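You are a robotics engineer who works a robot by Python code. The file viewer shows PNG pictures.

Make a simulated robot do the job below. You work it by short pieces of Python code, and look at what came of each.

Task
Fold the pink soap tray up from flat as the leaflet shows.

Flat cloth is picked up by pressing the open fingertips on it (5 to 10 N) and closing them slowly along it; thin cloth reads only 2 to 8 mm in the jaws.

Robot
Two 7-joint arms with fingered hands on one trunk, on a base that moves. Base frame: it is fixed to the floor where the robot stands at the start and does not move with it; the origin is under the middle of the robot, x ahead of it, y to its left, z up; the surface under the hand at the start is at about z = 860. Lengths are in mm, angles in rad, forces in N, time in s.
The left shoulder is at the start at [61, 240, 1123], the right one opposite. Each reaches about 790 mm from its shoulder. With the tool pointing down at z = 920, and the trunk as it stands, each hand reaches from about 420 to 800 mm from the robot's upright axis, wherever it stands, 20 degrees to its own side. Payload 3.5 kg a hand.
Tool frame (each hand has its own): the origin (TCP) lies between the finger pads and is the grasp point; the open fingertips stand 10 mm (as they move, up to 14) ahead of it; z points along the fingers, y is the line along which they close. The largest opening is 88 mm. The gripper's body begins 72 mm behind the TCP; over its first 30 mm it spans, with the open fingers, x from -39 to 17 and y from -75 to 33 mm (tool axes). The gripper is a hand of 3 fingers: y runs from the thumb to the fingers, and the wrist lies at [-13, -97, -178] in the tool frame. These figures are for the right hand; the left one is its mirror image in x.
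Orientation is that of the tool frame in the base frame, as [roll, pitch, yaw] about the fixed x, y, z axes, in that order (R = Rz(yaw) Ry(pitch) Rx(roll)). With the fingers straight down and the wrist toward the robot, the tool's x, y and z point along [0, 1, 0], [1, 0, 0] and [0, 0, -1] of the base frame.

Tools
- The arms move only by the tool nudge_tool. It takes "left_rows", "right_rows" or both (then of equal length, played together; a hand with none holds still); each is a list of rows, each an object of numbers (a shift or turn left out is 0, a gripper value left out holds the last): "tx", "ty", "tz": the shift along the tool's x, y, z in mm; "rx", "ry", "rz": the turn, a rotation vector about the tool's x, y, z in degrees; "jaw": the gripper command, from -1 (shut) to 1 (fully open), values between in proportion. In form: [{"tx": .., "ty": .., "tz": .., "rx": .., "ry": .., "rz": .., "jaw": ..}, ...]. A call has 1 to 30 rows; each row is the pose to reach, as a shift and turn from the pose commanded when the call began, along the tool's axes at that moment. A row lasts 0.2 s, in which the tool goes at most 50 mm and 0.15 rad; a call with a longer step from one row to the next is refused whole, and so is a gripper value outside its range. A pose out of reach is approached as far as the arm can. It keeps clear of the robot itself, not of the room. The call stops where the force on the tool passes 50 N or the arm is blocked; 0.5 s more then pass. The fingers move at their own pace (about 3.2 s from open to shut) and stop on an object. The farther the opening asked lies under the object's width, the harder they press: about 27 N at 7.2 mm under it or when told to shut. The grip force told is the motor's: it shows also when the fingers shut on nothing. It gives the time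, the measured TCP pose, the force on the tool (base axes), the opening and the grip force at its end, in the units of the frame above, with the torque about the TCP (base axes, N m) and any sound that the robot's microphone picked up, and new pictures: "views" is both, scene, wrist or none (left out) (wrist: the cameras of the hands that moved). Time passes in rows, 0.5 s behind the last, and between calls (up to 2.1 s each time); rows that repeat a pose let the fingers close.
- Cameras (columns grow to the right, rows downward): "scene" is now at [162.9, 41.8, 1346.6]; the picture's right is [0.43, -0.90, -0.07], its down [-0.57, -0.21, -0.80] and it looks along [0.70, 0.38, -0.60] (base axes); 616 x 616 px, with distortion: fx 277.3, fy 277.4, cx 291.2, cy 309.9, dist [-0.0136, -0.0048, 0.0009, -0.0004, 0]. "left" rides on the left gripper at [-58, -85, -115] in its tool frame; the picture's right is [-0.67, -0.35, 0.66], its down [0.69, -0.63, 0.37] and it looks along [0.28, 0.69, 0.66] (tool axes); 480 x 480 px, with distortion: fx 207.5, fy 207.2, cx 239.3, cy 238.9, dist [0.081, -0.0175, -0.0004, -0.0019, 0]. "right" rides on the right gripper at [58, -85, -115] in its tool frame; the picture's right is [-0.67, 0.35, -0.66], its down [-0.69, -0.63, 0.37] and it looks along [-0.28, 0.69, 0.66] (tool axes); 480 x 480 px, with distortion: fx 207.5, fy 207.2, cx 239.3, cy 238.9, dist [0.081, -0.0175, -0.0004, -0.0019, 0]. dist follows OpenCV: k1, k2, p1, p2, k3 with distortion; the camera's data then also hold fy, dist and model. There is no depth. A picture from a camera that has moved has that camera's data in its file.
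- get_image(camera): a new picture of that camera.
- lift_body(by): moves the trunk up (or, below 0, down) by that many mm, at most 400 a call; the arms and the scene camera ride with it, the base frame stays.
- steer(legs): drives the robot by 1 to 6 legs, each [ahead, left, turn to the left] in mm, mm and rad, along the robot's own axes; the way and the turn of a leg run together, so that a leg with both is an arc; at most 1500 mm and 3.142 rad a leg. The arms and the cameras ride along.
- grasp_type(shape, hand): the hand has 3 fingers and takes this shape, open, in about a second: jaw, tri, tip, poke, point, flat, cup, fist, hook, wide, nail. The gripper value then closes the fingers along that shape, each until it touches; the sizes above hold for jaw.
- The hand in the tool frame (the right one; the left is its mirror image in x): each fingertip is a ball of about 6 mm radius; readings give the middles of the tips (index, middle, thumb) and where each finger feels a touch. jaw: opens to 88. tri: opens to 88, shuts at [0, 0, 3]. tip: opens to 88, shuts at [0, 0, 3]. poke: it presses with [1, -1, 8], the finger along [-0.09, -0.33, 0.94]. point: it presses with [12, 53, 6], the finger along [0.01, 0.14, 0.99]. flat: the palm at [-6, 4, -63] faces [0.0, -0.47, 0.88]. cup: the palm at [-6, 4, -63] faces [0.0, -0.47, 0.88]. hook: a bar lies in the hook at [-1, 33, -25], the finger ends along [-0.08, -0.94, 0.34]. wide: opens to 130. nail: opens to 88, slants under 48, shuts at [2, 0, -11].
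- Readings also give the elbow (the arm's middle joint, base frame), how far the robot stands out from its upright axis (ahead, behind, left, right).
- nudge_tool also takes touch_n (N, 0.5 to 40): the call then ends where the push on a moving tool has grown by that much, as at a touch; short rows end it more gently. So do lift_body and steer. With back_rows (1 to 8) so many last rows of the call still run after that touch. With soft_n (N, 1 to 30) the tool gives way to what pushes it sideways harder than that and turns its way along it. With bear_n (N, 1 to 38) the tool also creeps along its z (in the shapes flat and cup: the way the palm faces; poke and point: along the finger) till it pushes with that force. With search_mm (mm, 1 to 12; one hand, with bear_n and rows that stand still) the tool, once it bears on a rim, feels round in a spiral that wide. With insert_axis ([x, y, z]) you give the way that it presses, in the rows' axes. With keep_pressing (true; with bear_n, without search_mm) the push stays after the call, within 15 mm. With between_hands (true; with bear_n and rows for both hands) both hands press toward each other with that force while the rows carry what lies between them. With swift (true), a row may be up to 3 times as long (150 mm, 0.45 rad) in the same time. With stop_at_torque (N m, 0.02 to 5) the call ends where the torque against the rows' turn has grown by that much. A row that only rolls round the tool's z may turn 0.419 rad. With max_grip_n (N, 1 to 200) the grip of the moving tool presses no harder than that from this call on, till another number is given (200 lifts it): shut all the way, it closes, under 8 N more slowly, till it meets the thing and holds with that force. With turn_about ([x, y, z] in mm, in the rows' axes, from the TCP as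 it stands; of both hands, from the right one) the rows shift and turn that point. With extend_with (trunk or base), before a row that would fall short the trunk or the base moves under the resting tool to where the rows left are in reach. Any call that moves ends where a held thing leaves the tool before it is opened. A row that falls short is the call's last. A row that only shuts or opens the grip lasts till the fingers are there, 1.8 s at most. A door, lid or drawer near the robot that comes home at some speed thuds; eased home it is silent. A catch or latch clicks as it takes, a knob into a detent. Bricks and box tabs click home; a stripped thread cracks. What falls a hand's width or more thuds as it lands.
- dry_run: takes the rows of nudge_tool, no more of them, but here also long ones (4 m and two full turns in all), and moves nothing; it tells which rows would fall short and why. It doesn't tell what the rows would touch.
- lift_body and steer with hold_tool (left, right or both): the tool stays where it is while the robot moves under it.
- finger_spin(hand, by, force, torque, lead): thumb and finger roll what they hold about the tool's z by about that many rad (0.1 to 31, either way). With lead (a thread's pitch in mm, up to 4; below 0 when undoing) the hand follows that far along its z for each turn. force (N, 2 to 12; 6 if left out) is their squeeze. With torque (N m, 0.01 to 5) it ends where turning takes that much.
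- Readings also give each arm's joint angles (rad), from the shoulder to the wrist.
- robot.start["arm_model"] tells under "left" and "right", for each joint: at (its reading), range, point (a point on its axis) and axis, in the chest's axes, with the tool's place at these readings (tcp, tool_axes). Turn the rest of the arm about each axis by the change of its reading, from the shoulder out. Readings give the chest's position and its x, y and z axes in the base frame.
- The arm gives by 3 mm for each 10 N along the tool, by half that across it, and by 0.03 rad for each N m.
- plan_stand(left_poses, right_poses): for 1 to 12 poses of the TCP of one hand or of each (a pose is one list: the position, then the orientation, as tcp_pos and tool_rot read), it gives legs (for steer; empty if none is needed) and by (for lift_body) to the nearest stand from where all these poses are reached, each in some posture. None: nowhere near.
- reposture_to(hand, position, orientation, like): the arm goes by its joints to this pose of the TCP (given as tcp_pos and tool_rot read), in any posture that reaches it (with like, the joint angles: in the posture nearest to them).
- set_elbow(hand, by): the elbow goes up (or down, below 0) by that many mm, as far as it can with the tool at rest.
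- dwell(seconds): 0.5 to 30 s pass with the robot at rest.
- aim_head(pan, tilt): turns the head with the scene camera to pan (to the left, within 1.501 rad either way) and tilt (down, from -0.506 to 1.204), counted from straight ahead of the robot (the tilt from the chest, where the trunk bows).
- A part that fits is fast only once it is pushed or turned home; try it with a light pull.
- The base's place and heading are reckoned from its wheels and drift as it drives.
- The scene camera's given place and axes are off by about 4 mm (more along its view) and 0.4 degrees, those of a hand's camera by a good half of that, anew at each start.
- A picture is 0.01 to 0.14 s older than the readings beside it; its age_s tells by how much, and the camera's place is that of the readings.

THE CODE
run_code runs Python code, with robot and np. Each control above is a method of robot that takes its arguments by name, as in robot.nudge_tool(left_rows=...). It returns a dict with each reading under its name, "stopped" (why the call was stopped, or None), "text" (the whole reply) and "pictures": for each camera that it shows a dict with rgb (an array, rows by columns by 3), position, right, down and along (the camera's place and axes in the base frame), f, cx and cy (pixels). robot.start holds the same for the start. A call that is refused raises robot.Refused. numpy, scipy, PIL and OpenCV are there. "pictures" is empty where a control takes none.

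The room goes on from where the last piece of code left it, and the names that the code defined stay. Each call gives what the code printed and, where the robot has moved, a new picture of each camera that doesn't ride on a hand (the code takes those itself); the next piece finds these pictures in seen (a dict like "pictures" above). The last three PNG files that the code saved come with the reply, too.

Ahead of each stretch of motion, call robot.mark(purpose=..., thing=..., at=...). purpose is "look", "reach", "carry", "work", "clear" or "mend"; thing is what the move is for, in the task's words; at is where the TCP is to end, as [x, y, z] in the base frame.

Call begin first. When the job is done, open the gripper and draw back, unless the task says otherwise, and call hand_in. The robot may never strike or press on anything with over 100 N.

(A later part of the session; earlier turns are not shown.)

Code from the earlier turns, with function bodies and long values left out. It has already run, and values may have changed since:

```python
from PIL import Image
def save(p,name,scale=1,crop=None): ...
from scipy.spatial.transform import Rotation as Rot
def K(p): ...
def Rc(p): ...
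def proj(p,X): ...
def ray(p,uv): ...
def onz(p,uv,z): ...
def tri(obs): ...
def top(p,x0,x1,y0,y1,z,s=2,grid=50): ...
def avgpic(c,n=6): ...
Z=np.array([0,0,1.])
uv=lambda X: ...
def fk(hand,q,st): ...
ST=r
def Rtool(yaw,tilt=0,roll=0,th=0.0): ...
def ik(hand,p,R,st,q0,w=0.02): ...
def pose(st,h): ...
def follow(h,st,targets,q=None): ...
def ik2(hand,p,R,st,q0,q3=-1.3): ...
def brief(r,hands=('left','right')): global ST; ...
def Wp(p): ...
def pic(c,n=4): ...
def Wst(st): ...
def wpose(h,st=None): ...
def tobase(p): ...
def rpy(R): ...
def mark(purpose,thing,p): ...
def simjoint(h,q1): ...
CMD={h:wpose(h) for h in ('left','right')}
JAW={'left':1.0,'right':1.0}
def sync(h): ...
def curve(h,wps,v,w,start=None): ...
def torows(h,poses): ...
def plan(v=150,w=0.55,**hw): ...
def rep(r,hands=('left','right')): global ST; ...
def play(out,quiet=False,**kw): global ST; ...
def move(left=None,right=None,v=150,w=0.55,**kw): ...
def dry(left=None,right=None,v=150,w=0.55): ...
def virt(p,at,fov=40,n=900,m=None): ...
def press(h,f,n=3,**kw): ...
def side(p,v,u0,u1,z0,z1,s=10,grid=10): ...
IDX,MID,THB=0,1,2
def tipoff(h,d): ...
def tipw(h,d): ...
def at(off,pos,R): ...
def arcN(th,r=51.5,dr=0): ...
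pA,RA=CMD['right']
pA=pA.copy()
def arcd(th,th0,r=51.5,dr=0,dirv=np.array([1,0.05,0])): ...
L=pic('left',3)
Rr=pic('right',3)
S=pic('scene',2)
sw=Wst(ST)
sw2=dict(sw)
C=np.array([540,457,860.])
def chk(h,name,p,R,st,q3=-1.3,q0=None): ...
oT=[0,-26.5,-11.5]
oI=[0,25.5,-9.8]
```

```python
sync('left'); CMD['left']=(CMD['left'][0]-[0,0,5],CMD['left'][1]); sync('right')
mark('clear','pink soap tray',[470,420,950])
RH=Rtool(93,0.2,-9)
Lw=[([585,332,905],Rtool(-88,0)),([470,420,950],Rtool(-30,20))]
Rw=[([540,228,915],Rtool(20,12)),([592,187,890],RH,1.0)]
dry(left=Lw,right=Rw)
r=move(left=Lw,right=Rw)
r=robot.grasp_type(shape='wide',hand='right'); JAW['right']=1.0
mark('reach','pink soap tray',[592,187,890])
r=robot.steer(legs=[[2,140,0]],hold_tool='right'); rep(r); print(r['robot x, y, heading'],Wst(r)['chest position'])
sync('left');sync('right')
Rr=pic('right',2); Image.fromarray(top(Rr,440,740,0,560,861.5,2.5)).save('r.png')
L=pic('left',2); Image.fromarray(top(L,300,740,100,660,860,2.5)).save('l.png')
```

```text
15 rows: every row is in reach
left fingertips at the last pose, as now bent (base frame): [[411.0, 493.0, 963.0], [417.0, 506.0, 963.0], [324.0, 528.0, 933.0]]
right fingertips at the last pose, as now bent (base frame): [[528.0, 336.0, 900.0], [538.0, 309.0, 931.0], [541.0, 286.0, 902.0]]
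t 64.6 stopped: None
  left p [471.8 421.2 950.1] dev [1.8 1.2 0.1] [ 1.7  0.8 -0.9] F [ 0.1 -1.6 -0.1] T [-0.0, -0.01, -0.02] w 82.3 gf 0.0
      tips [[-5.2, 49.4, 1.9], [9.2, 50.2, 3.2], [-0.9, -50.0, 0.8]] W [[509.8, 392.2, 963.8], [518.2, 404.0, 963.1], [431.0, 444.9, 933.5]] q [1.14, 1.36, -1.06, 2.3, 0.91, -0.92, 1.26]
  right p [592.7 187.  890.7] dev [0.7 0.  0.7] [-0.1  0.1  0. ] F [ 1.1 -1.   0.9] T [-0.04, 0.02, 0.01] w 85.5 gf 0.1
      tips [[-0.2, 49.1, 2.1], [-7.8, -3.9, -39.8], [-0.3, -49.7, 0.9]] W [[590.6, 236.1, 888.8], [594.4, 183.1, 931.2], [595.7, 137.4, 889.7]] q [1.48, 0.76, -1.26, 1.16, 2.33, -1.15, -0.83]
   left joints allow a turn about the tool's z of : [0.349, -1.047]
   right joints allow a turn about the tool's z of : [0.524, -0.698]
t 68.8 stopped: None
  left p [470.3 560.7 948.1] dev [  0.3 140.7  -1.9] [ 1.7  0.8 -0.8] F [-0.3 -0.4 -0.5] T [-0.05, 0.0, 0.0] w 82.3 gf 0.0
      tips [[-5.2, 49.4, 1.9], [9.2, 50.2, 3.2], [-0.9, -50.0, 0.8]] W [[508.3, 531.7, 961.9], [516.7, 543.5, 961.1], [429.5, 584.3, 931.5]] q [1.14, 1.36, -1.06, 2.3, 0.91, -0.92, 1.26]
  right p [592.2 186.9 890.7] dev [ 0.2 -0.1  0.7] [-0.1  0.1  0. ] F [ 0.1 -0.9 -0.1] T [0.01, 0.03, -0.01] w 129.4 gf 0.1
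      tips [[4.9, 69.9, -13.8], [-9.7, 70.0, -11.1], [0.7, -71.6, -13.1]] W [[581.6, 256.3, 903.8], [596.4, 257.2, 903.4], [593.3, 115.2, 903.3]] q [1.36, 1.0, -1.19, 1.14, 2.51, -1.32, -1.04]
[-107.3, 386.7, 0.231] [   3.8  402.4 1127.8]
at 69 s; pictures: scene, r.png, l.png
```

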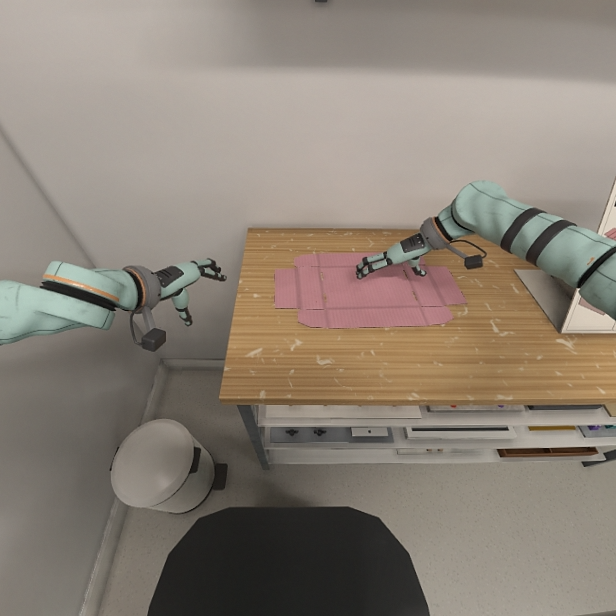

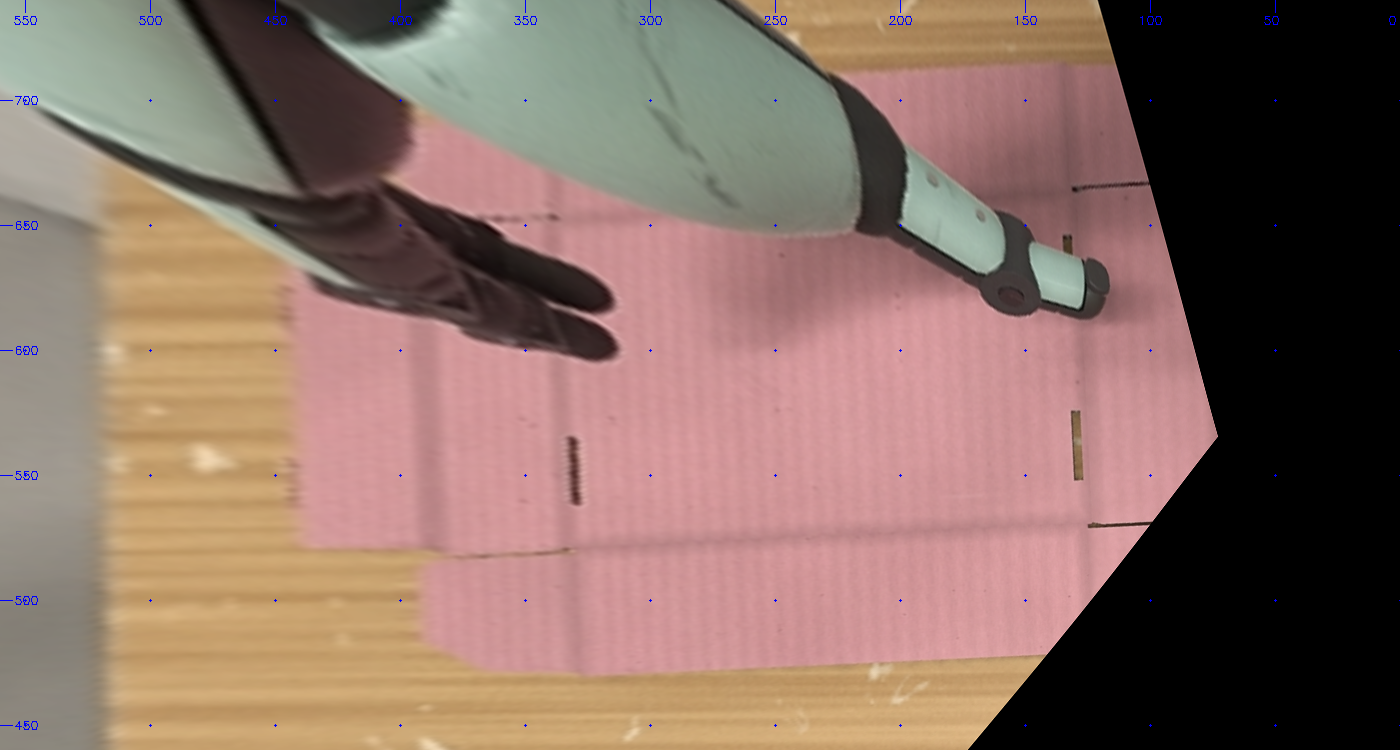

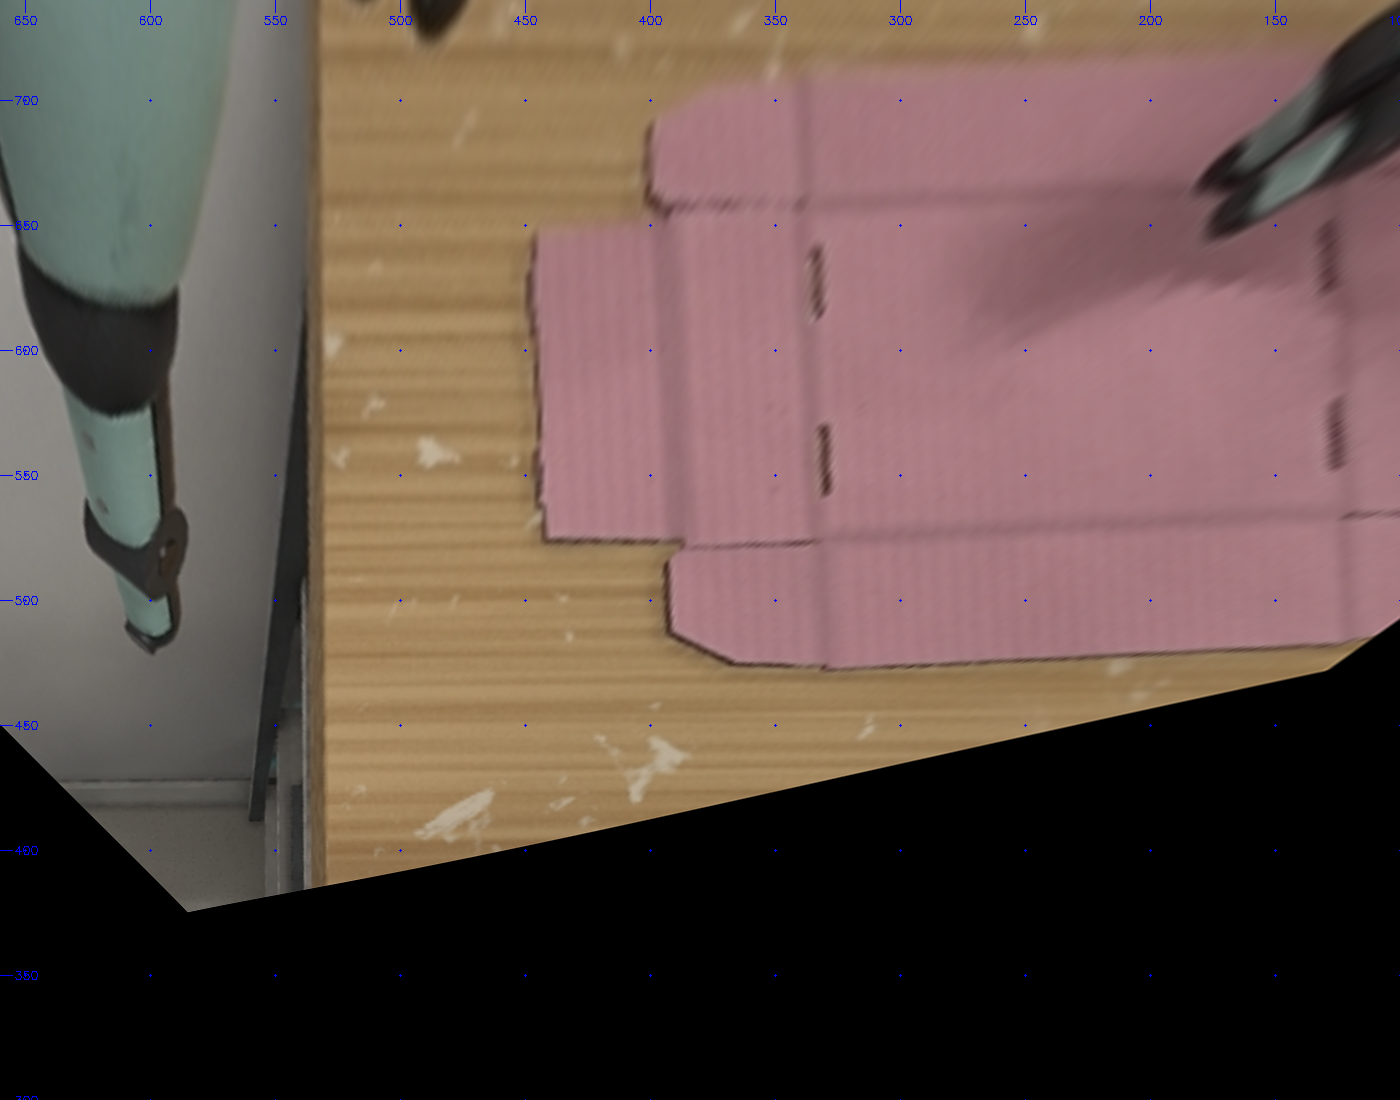

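```python
RH=Rtool(93,0.2,-13)
mark('reach','pink soap tray',[601,185,855])
r=move(right=[([601,185,863],RH)],v=80,quiet=True)
r=move(right=[([601,185,848],RH)],v=15,touch_n=4)
press('right',6,2)
mark('carry','pink soap tray',[532,412,855])
p,R=CMD['right']
r=move(right=[([566,300,p[2]],Rot.from_euler('z',-2,degrees=True).as_matrix()@R)],v=70,bear_n=6,keep_pressing=True)
L=pic('left',2); Image.fromarray(top(L,380,740,100,660,861,2.5)).save('l.png')
```

```text
t 71.6 stopped: stopped in row 5 (right hand): the force on the tool changed by as much as was asked; the commanded pose now lies on the row's line, as far along as the tool got
  right p [600.4 185.3 856.8] dev [-0.6  0.3  8.8] [-0.1  0.2  0.1] F [-0.5  0.4  1.1] T [0.06, 0.03, -0.03] w 129.0 gf 0.2
      tips [[4.9, 71.1, -12.3], [-9.9, 70.8, -10.9], [0.7, -71.6, -13.1]] W [[589.0, 255.9, 867.8], [603.8, 256.4, 869.7], [600.7, 113.6, 869.3]] q [1.29, 0.96, -1.16, 1.12, 2.42, -1.22, -1.15]
   right_touch : [[6.3, 70.8, -7.5], None, [1.9, -70.8, -7.1]]
   right joints allow a turn about the tool's z of : [0.698, -0.873]
   stopped in row 5 (right hand) : the force on the tool changed by as much as was asked; the commanded pose now lies on the row's line, as far along as the tool got
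t 72.5 stopped: None
  right p [600.7 184.9 855.5] dev [ 0.3 -0.4 -1.3] [ 0.1 -0.1 -0. ] F [0.1 1.3 4.3] T [0.06, 0.04, -0.02] w 130.1 gf 0.1
      tips [[5.1, 70.6, -12.6], [-10.0, 70.9, -11.5], [0.4, -71.5, -13.0]] W [[589.2, 255.0, 866.8], [604.1, 256.1, 869.1], [601.2, 113.3, 867.9]] q [1.28, 0.96, -1.15, 1.11, 2.42, -1.22, -1.16]
   left_mean force : [0.04, -0.4, -0.19]
   right_mean force : [-0.15, -0.47, 2.91]
   right_still pressing with : 6
   right_touch : [[5.1, 70.7, -7.1], [-6.1, 75.1, -5.5], [0.9, -71.4, -8.7]]
   right joints allow a turn about the tool's z of : [0.698, -0.873]
t 74.9 stopped: None
  right p [565.4 300.6 853.7] dev [-0.6  0.6 -1.8] [ 0.4  0.1 -0.3] F [ 1.6 -2.2  7.7] T [0.2, 0.03, -0.09] w 129.4 gf 0.1
      tips [[6.4, 70.4, -11.9], [-9.1, 70.8, -11.2], [0.4, -71.5, -13.0]] W [[555.5, 370.8, 864.5], [570.8, 371.4, 867.3], [563.1, 229.0, 865.6]] q [1.34, 0.88, -1.25, 1.39, 2.12, -0.96, -0.81]
   right_still pressing with : 6
   right_touch : [[7.1, 71.4, -7.9], [-6.1, 74.6, -5.0], [1.9, -71.5, -8.9]]
   right joints allow a turn about the tool's z of : [0.349, -3.491]
at 75 s; pictures: scene, l.png
```

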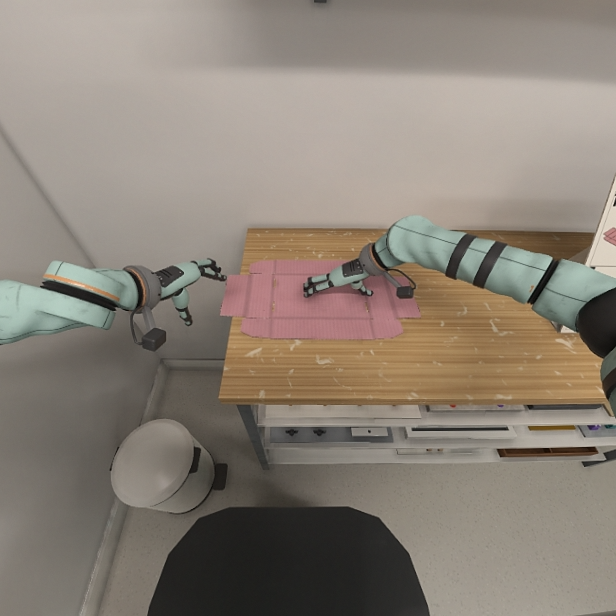

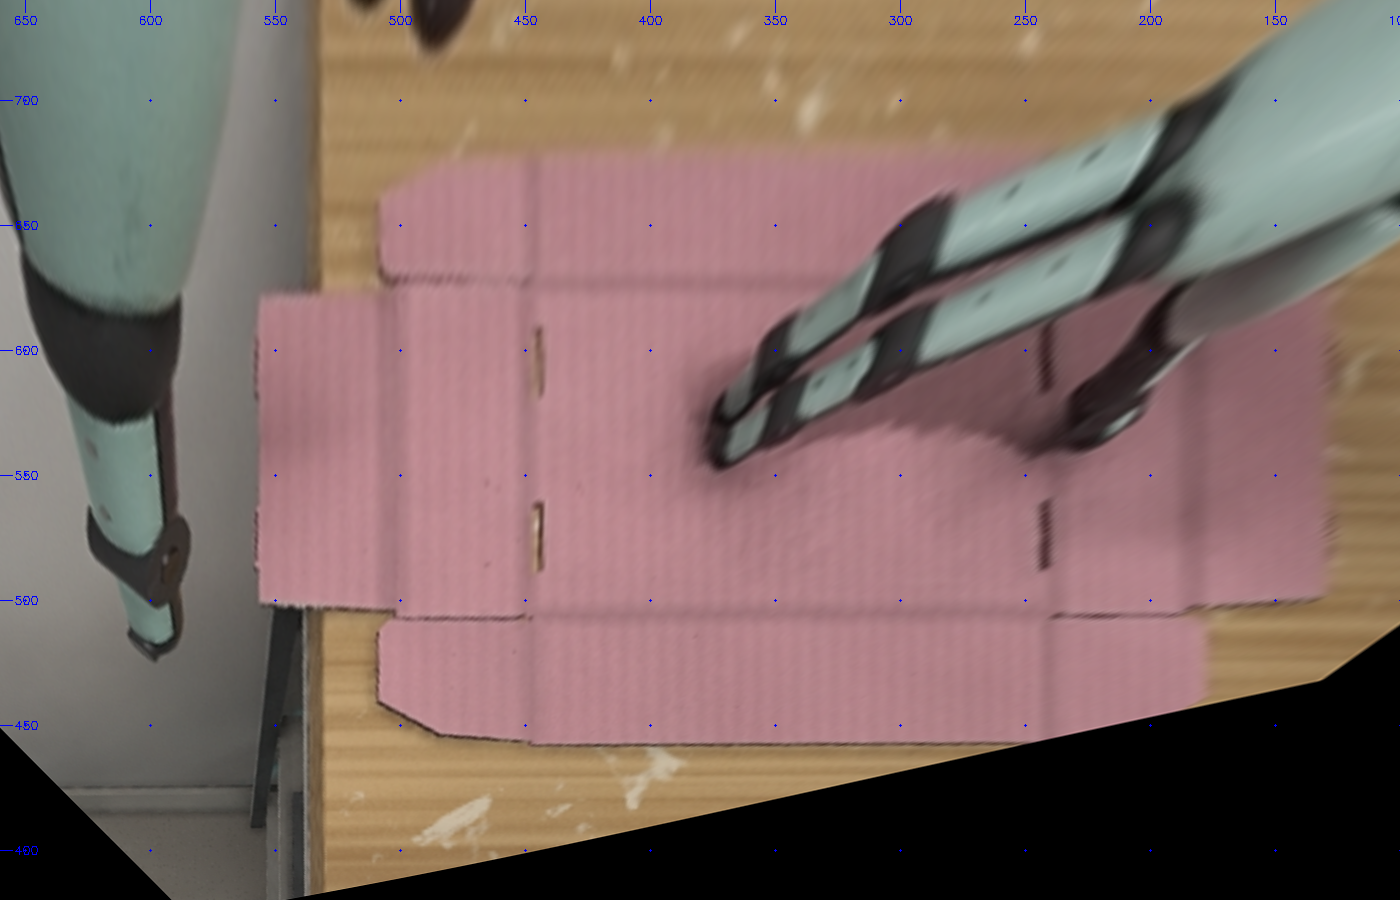

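```python
p,R=CMD['right']
r=move(right=[(p+[-33,113,0],R)],v=70,bear_n=6,keep_pressing=True)
mark('work','hold the floor of the tray down',CMD['right'][0])
press('right',16,3)
mark('reach','near long wall of the tray',[415,545,860])
r=robot.grasp_type(shape='nail',hand='left'); JAW['left']=1.0; ST=r
RN=Rtool(-20,27); oT=np.array([0,-26.5,-11.5]); oI=np.array([0,25.5,-9.8])
sync('left')
r=move(left=[(at(oT,[385,562,885],RN),RN,-0.1)],v=100)
rep(r,('right',))
L=pic('left',2); Image.fromarray(top(L,340,700,100,680,861,2.4)).save('l.png')
Rr=pic('right',2); save(virt(Rr,[470,530,880],70,1100,800),'r.png')
```

```text
t 77.2 stopped: None
  right p [533.7 413.5 854.8] dev [ 1.3 -0.1  1.1] [0.  0.  0.1] F [ 1.3 -1.9  8.4] T [0.09, 0.05, 0.09] w 128.7 gf 0.1
      tips [[4.4, 70.6, -12.3], [-9.1, 70.8, -11.2], [0.4, -71.5, -13.0]] W [[525.5, 483.9, 866.5], [538.9, 484.3, 868.4], [531.5, 341.9, 866.7]] q [1.45, 0.69, -1.35, 1.46, 1.86, -0.84, -0.46]
   right_still pressing with : 6
   right_touch : [[6.2, 70.8, -8.0], None, [0.8, -71.0, -7.0]]
   right joints allow a turn about the tool's z of : [2.618, -1.571]
t 78.3 stopped: None
  right p [533.5 412.9 853.7] dev [-0.2 -0.7 -1.1] [ 0.1 -0.1 -0. ] F [-1.5 -3.6 16.5] T [0.17, 0.06, 0.04] w 130.2 gf 0.1
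      tips [[4.9, 70.9, -13.4], [-8.5, 71.8, -12.0], [0.1, -71.4, -13.7]] W [[524.6, 483.5, 866.5], [538.0, 484.6, 868.1], [531.4, 341.3, 866.2]] q [1.44, 0.68, -1.34, 1.45, 1.87, -0.84, -0.47]
   left_mean force : [0.17, 0.04, 0.18]
   right_mean force : [0.69, -3.15, 13.88]
   right_still pressing with : 16
   right_touch : [[6.8, 73.0, -9.3], [-5.1, 75.1, -6.3], [0.5, -70.8, -10.1]]
   right joints allow a turn about the tool's z of : [2.618, -1.571]
t 82.1 stopped: None
  left p [413.4 551.5 888.1] dev [ 1.3 -0.6  1.3] [ 0.1 -0.2 -0. ] F [-0.1  0.3 -1.3] T [0.0, 0.06, -0.02] w 39.5 gf 0.1
      tips [[-1.5, 26.1, -9.7], [6.8, -2.4, -41.1], [-0.3, -26.0, -10.4]] W [[430.5, 543.6, 908.7], [396.0, 565.0, 923.6], [387.1, 560.8, 885.5]] q [0.72, 1.19, -1.0, 2.48, 0.31, -1.26, 1.7]
   right_still pressing with : 16
   right_touch : [[6.7, 71.8, -9.1], [-6.2, 74.9, -5.5], [0.3, -70.8, -8.4]]
   left joints allow a turn about the tool's z of : [5.236, -1.571]
t 82.1 stopped: None
  right p [533.3 413.9 854. ] dev [-0.2  1.1  0.3] [ 0.1 -0.1 -0. ] F [ 0.4 -2.2 16. ] T [0.2, 0.08, 0.07] w 129.8 gf 0.1
      tips [[5.7, 70.4, -12.1], [-9.1, 71.1, -10.8], [-0.4, -71.4, -12.8]] W [[524.0, 484.0, 865.4], [538.7, 484.9, 867.5], [531.9, 342.3, 865.6]] q [1.44, 0.68, -1.34, 1.45, 1.86, -0.84, -0.47]
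   right_still pressing with : 16
   right_touch : [[6.7, 71.8, -9.1], [-6.2, 74.9, -5.5], [0.3, -70.8, -8.4]]
   left joints allow a turn about the tool's z of : [5.236, -1.571]
at 82 s; pictures: scene, l.png, r.png
```

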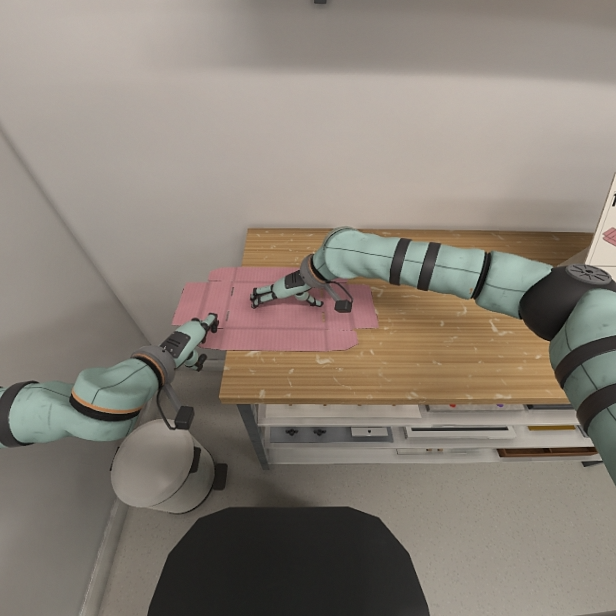

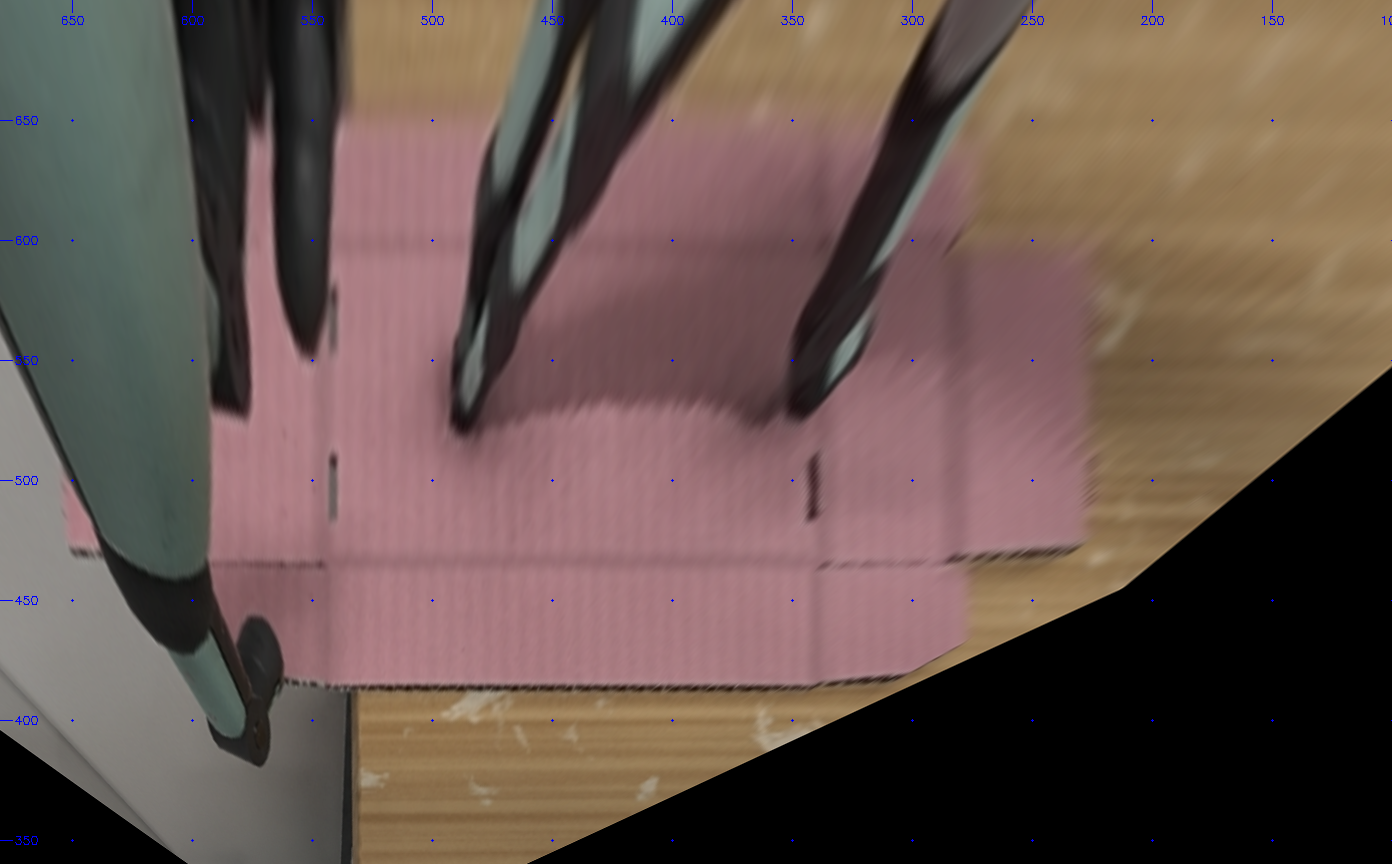

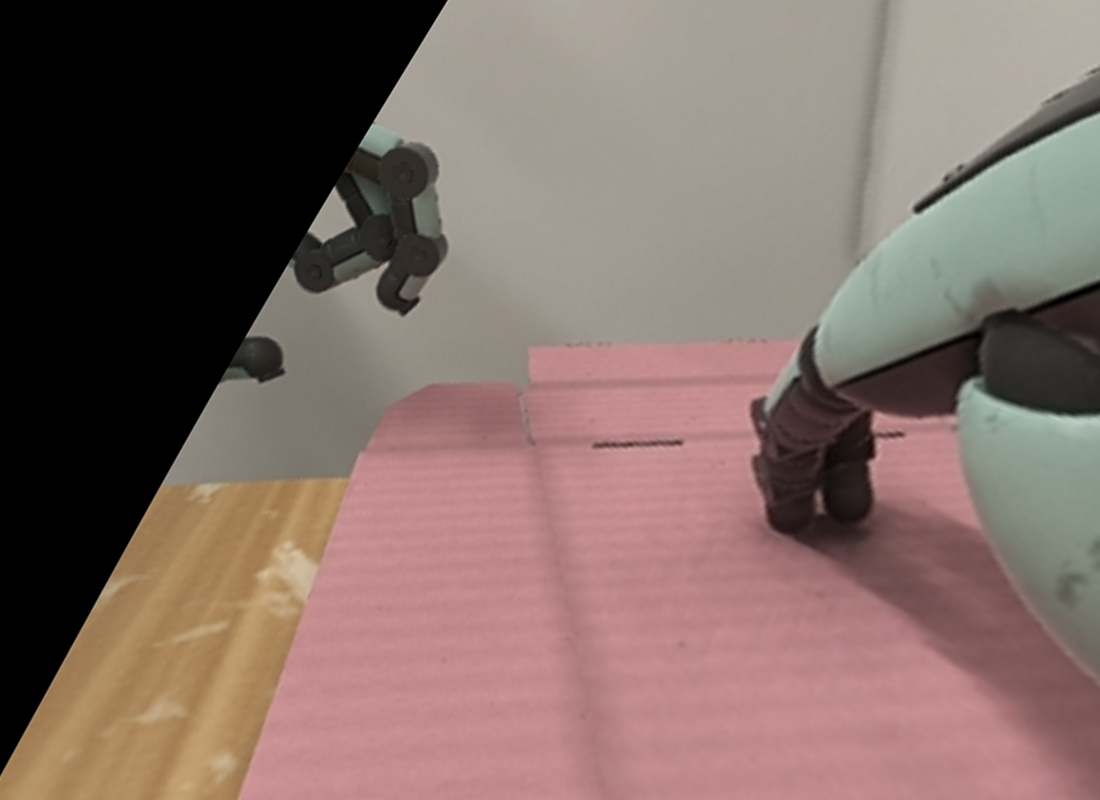

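```python
oT=tipoff('left',THB); sync('left')
def nearw(th,v,r=42,uh=466):
    t=np.radians(th); return np.array([uh-r*np.cos(t)-7*np.sin(t),v,861+r*np.sin(t)-7*np.cos(t)])
wp=[(at(oT,x,RN),RN) for x in ([397,552,864],[404,548,851],[423,544.5,850.5])]
dry(left=wp)
r=move(left=wp,v=50)
L=pic('left',1); save(virt(L,tipw('left',THB),50),'l.png')
```

```text
2 rows: every row is in reach
left fingertips at the last pose, as now bent (base frame): [[341.0, 617.0, 872.0], [303.0, 630.0, 886.0], [294.0, 624.0, 850.0]]
t 83.7 stopped: None
  left p [451.4 536.1 851.7] dev [ 2.1  0.9 -1.3] [0.1 0.3 0.1] F [-0.5  0.  -0.1] T [-0.01, 0.0, 0.0] w 39.5 gf 0.0
      tips [[-1.5, 26.1, -9.7], [6.8, -2.4, -41.1], [-0.3, -26.0, -10.4]] W [[468.7, 528.3, 872.1], [434.4, 549.5, 887.3], [425.1, 545.4, 849.3]] q [0.76, 1.07, -1.06, 2.28, 0.25, -1.17, 1.66]
   right_still pressing with : 16
   right_touch : [[6.3, 72.8, -7.7], [-5.9, 75.0, -5.2], [-0.1, -70.9, -8.7]]
   left joints allow a turn about the tool's z of : [4.363, -1.745]
at 84 s; pictures: scene, l.png
```

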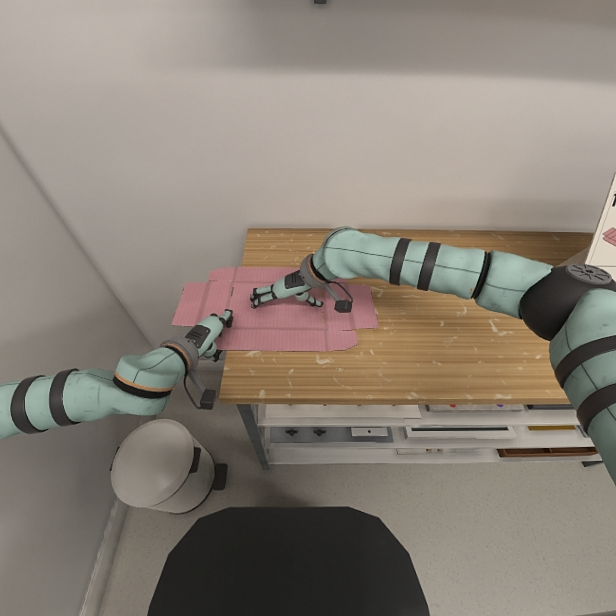

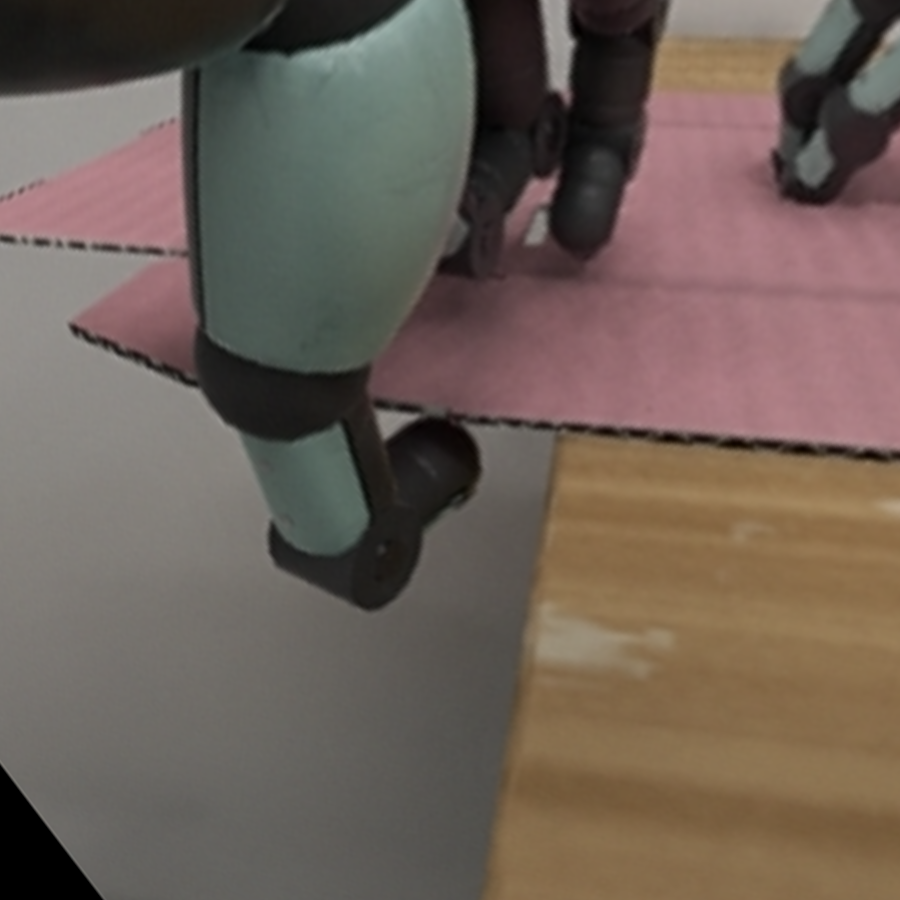

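```python
mark('work','near long wall of the tray',at(oT,nearw(115,525),RN))
sync('left')
wp=[(at(oT,nearw(t,v,41),RN),RN) for t,v in ((3,542),(18,540),(30,532),(45,525),(60,523))]
r=move(left=wp,v=35)
Rr=pic('right',1); save(virt(Rr,[470,530,885],60,1100,800),'r.png')
```

```text
t 85.8 stopped: None
  left p [463.3 512.  895.5] dev [-2.4 -1.8 -0. ] [-0.3 -0.3  0. ] F [-1.2  1.6 -2.3] T [-0.0, -0.06, -0.04] w 41.1 gf 0.0
      tips [[-1.5, 26.1, -9.7], [6.8, -2.4, -41.1], [-2.4, -26.3, -11.8]] W [[480.4, 504.2, 916.1], [446.0, 525.7, 930.9], [435.5, 519.5, 893.9]] q [0.88, 1.02, -1.03, 2.31, 0.43, -1.3, 1.65]
   left_touch : [None, None, [-1.0, -22.5, -12.7]]
   right_still pressing with : 16
   right_touch : [[5.9, 70.5, -7.8], [-6.3, 75.7, -4.7], [1.8, -70.9, -9.8]]
   left joints allow a turn about the tool's z of : [4.189, -1.571]
at 86 s; pictures: scene, r.png
```

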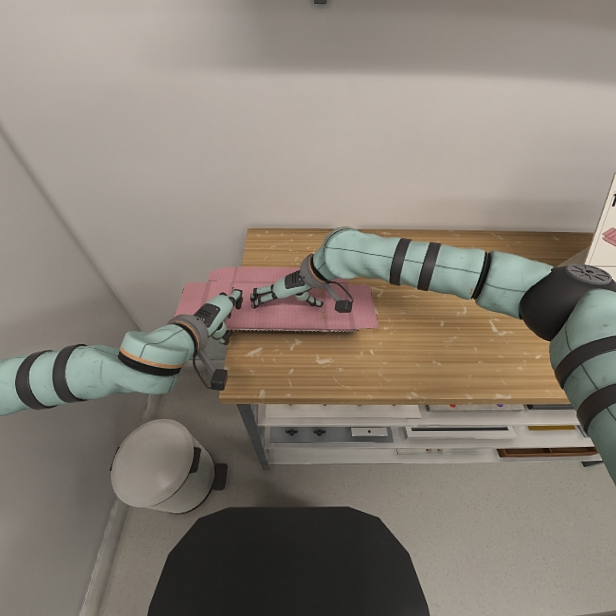

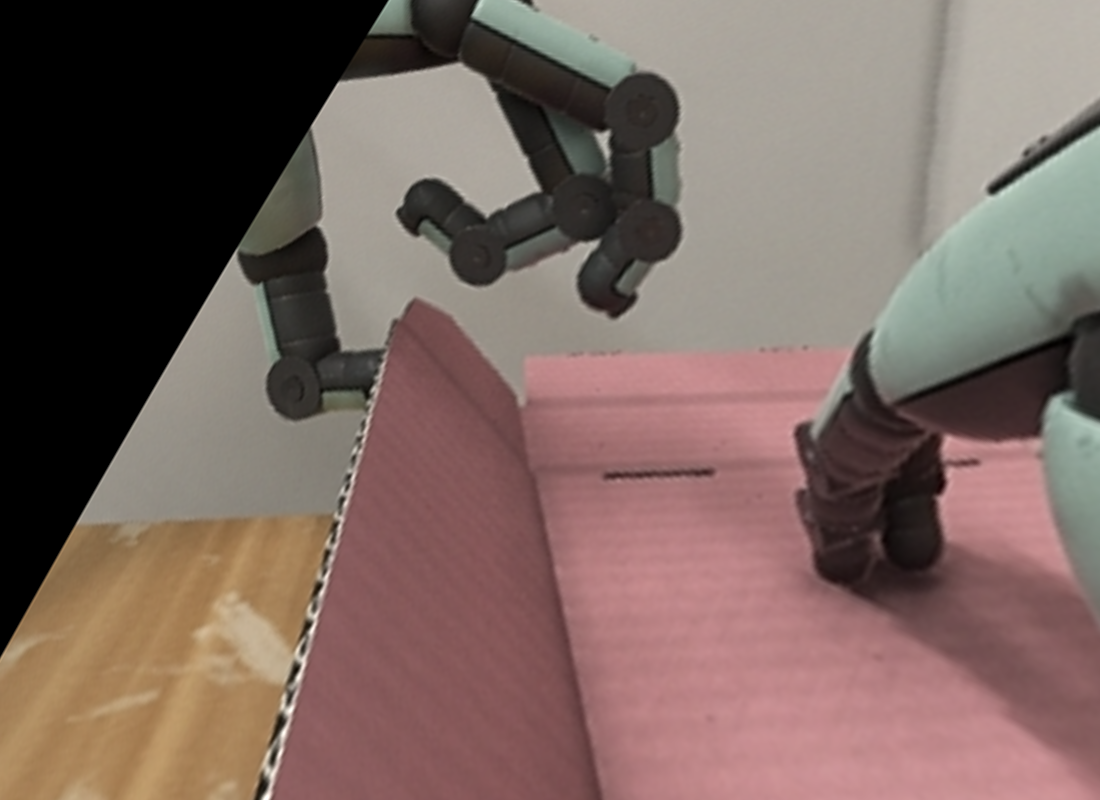

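```python
RN2=Rtool(-15,22)
wp=[(at(oT,nearw(t,525,41),R_),R_) for t,R_ in ((75,RN),(90,Rtool(-18,25)),(105,Rtool(-16,23)),(120,RN2))]
r=move(left=wp,v=45)
Rr1=pic('right',1); save(virt(Rr1,[480,530,885],60,1100,800),'s.png')
wp=[(at(oT,nearw(t,525,r_),RN2),RN2) for t,r_ in ((100,43),(80,46),(65,52))]
r=move(left=wp,v=50)
Rr=pic('right',1); save(virt(Rr,[480,530,885],60,1100,800),'r.png')
```

```text
t 87.2 stopped: None
  left p [506.3 516.9 900.5] dev [-1.3 -1.1  0.4] [-0.1  0.1 -0.1] F [-1.2 -0.2 -0.1] T [0.03, 0.01, 0.03] w 41.1 gf 0.0
      tips [[-1.5, 26.1, -9.7], [6.8, -2.4, -41.1], [-4.1, -26.7, -11.5]] W [[525.8, 510.2, 919.2], [491.1, 528.2, 937.7], [477.1, 520.5, 901.2]] q [1.01, 0.98, -1.02, 2.17, 0.64, -1.36, 1.64]
   left_touch : [None, None, [-0.8, -21.8, -4.9]]
   right_still pressing with : 16
   right_touch : [[7.0, 73.5, -8.6], [-6.1, 74.9, -6.1], [0.9, -70.8, -9.3]]
   left joints allow a turn about the tool's z of : [0.873, -1.745]
t 88.7 stopped: None
  left p [462.5 516.4 904. ] dev [-2.3 -1.6 -1.3] [-0.1 -0.1 -0.1] F [-0.5 -0.5  0.4] T [-0.01, 0.01, 0.04] w 40.2 gf 0.0
      tips [[-1.5, 26.1, -9.7], [6.8, -2.4, -41.1], [-2.7, -26.8, -10.9]] W [[481.9, 509.7, 922.8], [447.2, 527.7, 941.1], [433.9, 521.4, 904.0]] q [0.95, 1.0, -1.0, 2.33, 0.65, -1.5, 1.72]
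   left_touch : [None, None, [-0.8, -21.9, -8.7]]
   right_still pressing with : 16
   right_touch : [[6.0, 71.9, -8.1], [-5.2, 75.1, -5.6], [0.5, -70.7, -8.2]]
   left joints allow a turn about the tool's z of : [1.047, -1.396]
at 89 s; pictures: scene, s.png, r.png
```

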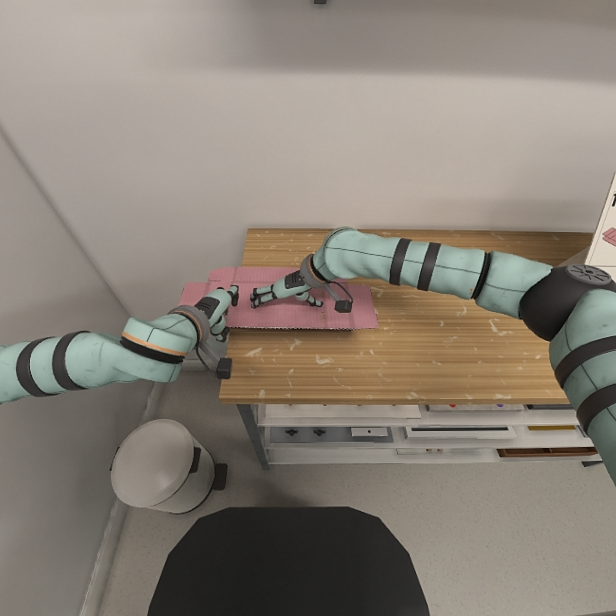

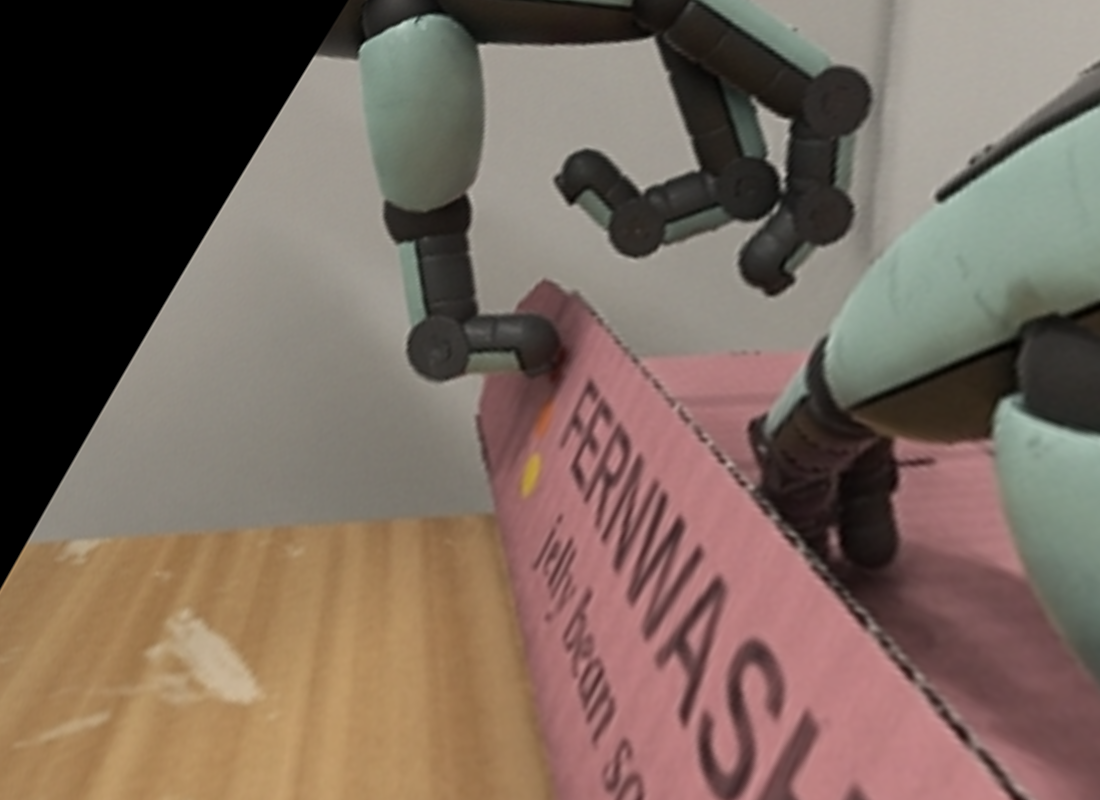

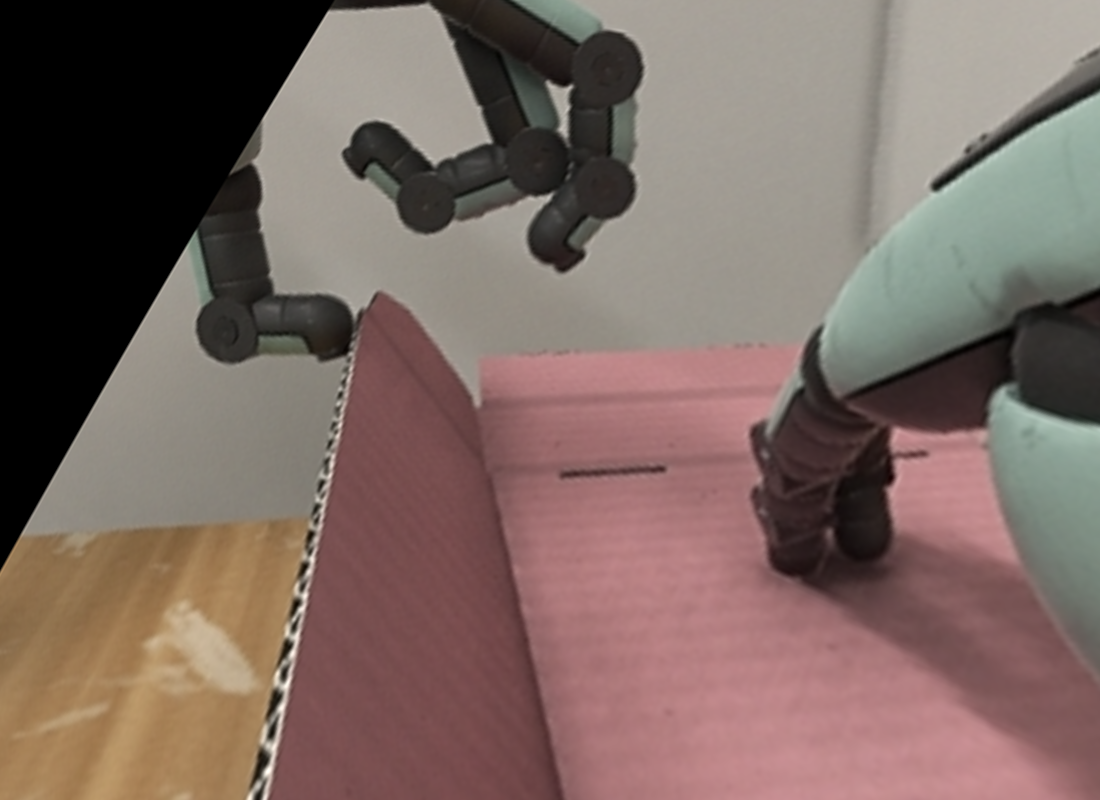

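```python
r=robot.dwell(seconds=2); rep(r,('left',)); print(r['text'][-600:])
Image.fromarray(np.vstack([side(Rr1,543,420,560,850,930,8),side(Rr,543,420,560,850,930,8)])).save('s.png')
```

```text
t 90.7 stopped: None
  left p [462.7 516.4 904. ] dev [-2.1 -1.6 -1.3] [-0.1 -0.1 -0.1] F [-0.5  0.2 -0.4] T [-0.01, 0.0, -0.02] w 40.9 gf 0.1
      tips [[-1.5, 26.1, -9.7], [6.8, -2.4, -41.1], [-0.5, -26.3, -11.8]] W [[482.1, 509.7, 922.8], [447.4, 527.6, 941.1], [434.7, 523.4, 905.0]] q [0.95, 1.0, -1.0, 2.33, 0.65, -1.5, 1.72]
   left_mean force : [-0.17, -0.33, -0.08]
   right_mean force : [1.37, -2.4, 17.29]
   right_still pressing with : 16
   right_touch : [[7.1, 72.4, -9.4], [-6.2, 75.5, -6.1], [1.5, -70.6, -8.8]]
29.7
right_grasp_force: 0.0
right_shape: wide
right_fingertips: [[5.0, 70.1, -12.4], [-8.9, 71.0, -10.7], [-0.4, -71.4, -12.8]]
right_touch: [[7.1, 72.4, -9.4], [-6.2, 75.5, -6.1], [1.5, -70.6, -8.8]]
right_joint angles: [1.443, 0.681, -1.342, 1.449, 1.864, -0.843, -0.471]
right_elbow: [322.4, 153.9, 1085.0]
trunk travel left (down, up): [-206.0, 249.0]
robot x, y, heading: [-107.2, 386.6, 0.231]
stands out: [580.0, 261.0, 510.0, 393.0]
chest position: [-88.2, 392.7, 1128.1]
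chest axes: [[0.9599, 0.227, -0.1645], [-0.2301, 0.9732, 0.0001], [0.1601, 0.0378, 0.9864]]
head pan, tilt: [0.0, 0.721]
at 91 s; pictures: scene, s.png
```

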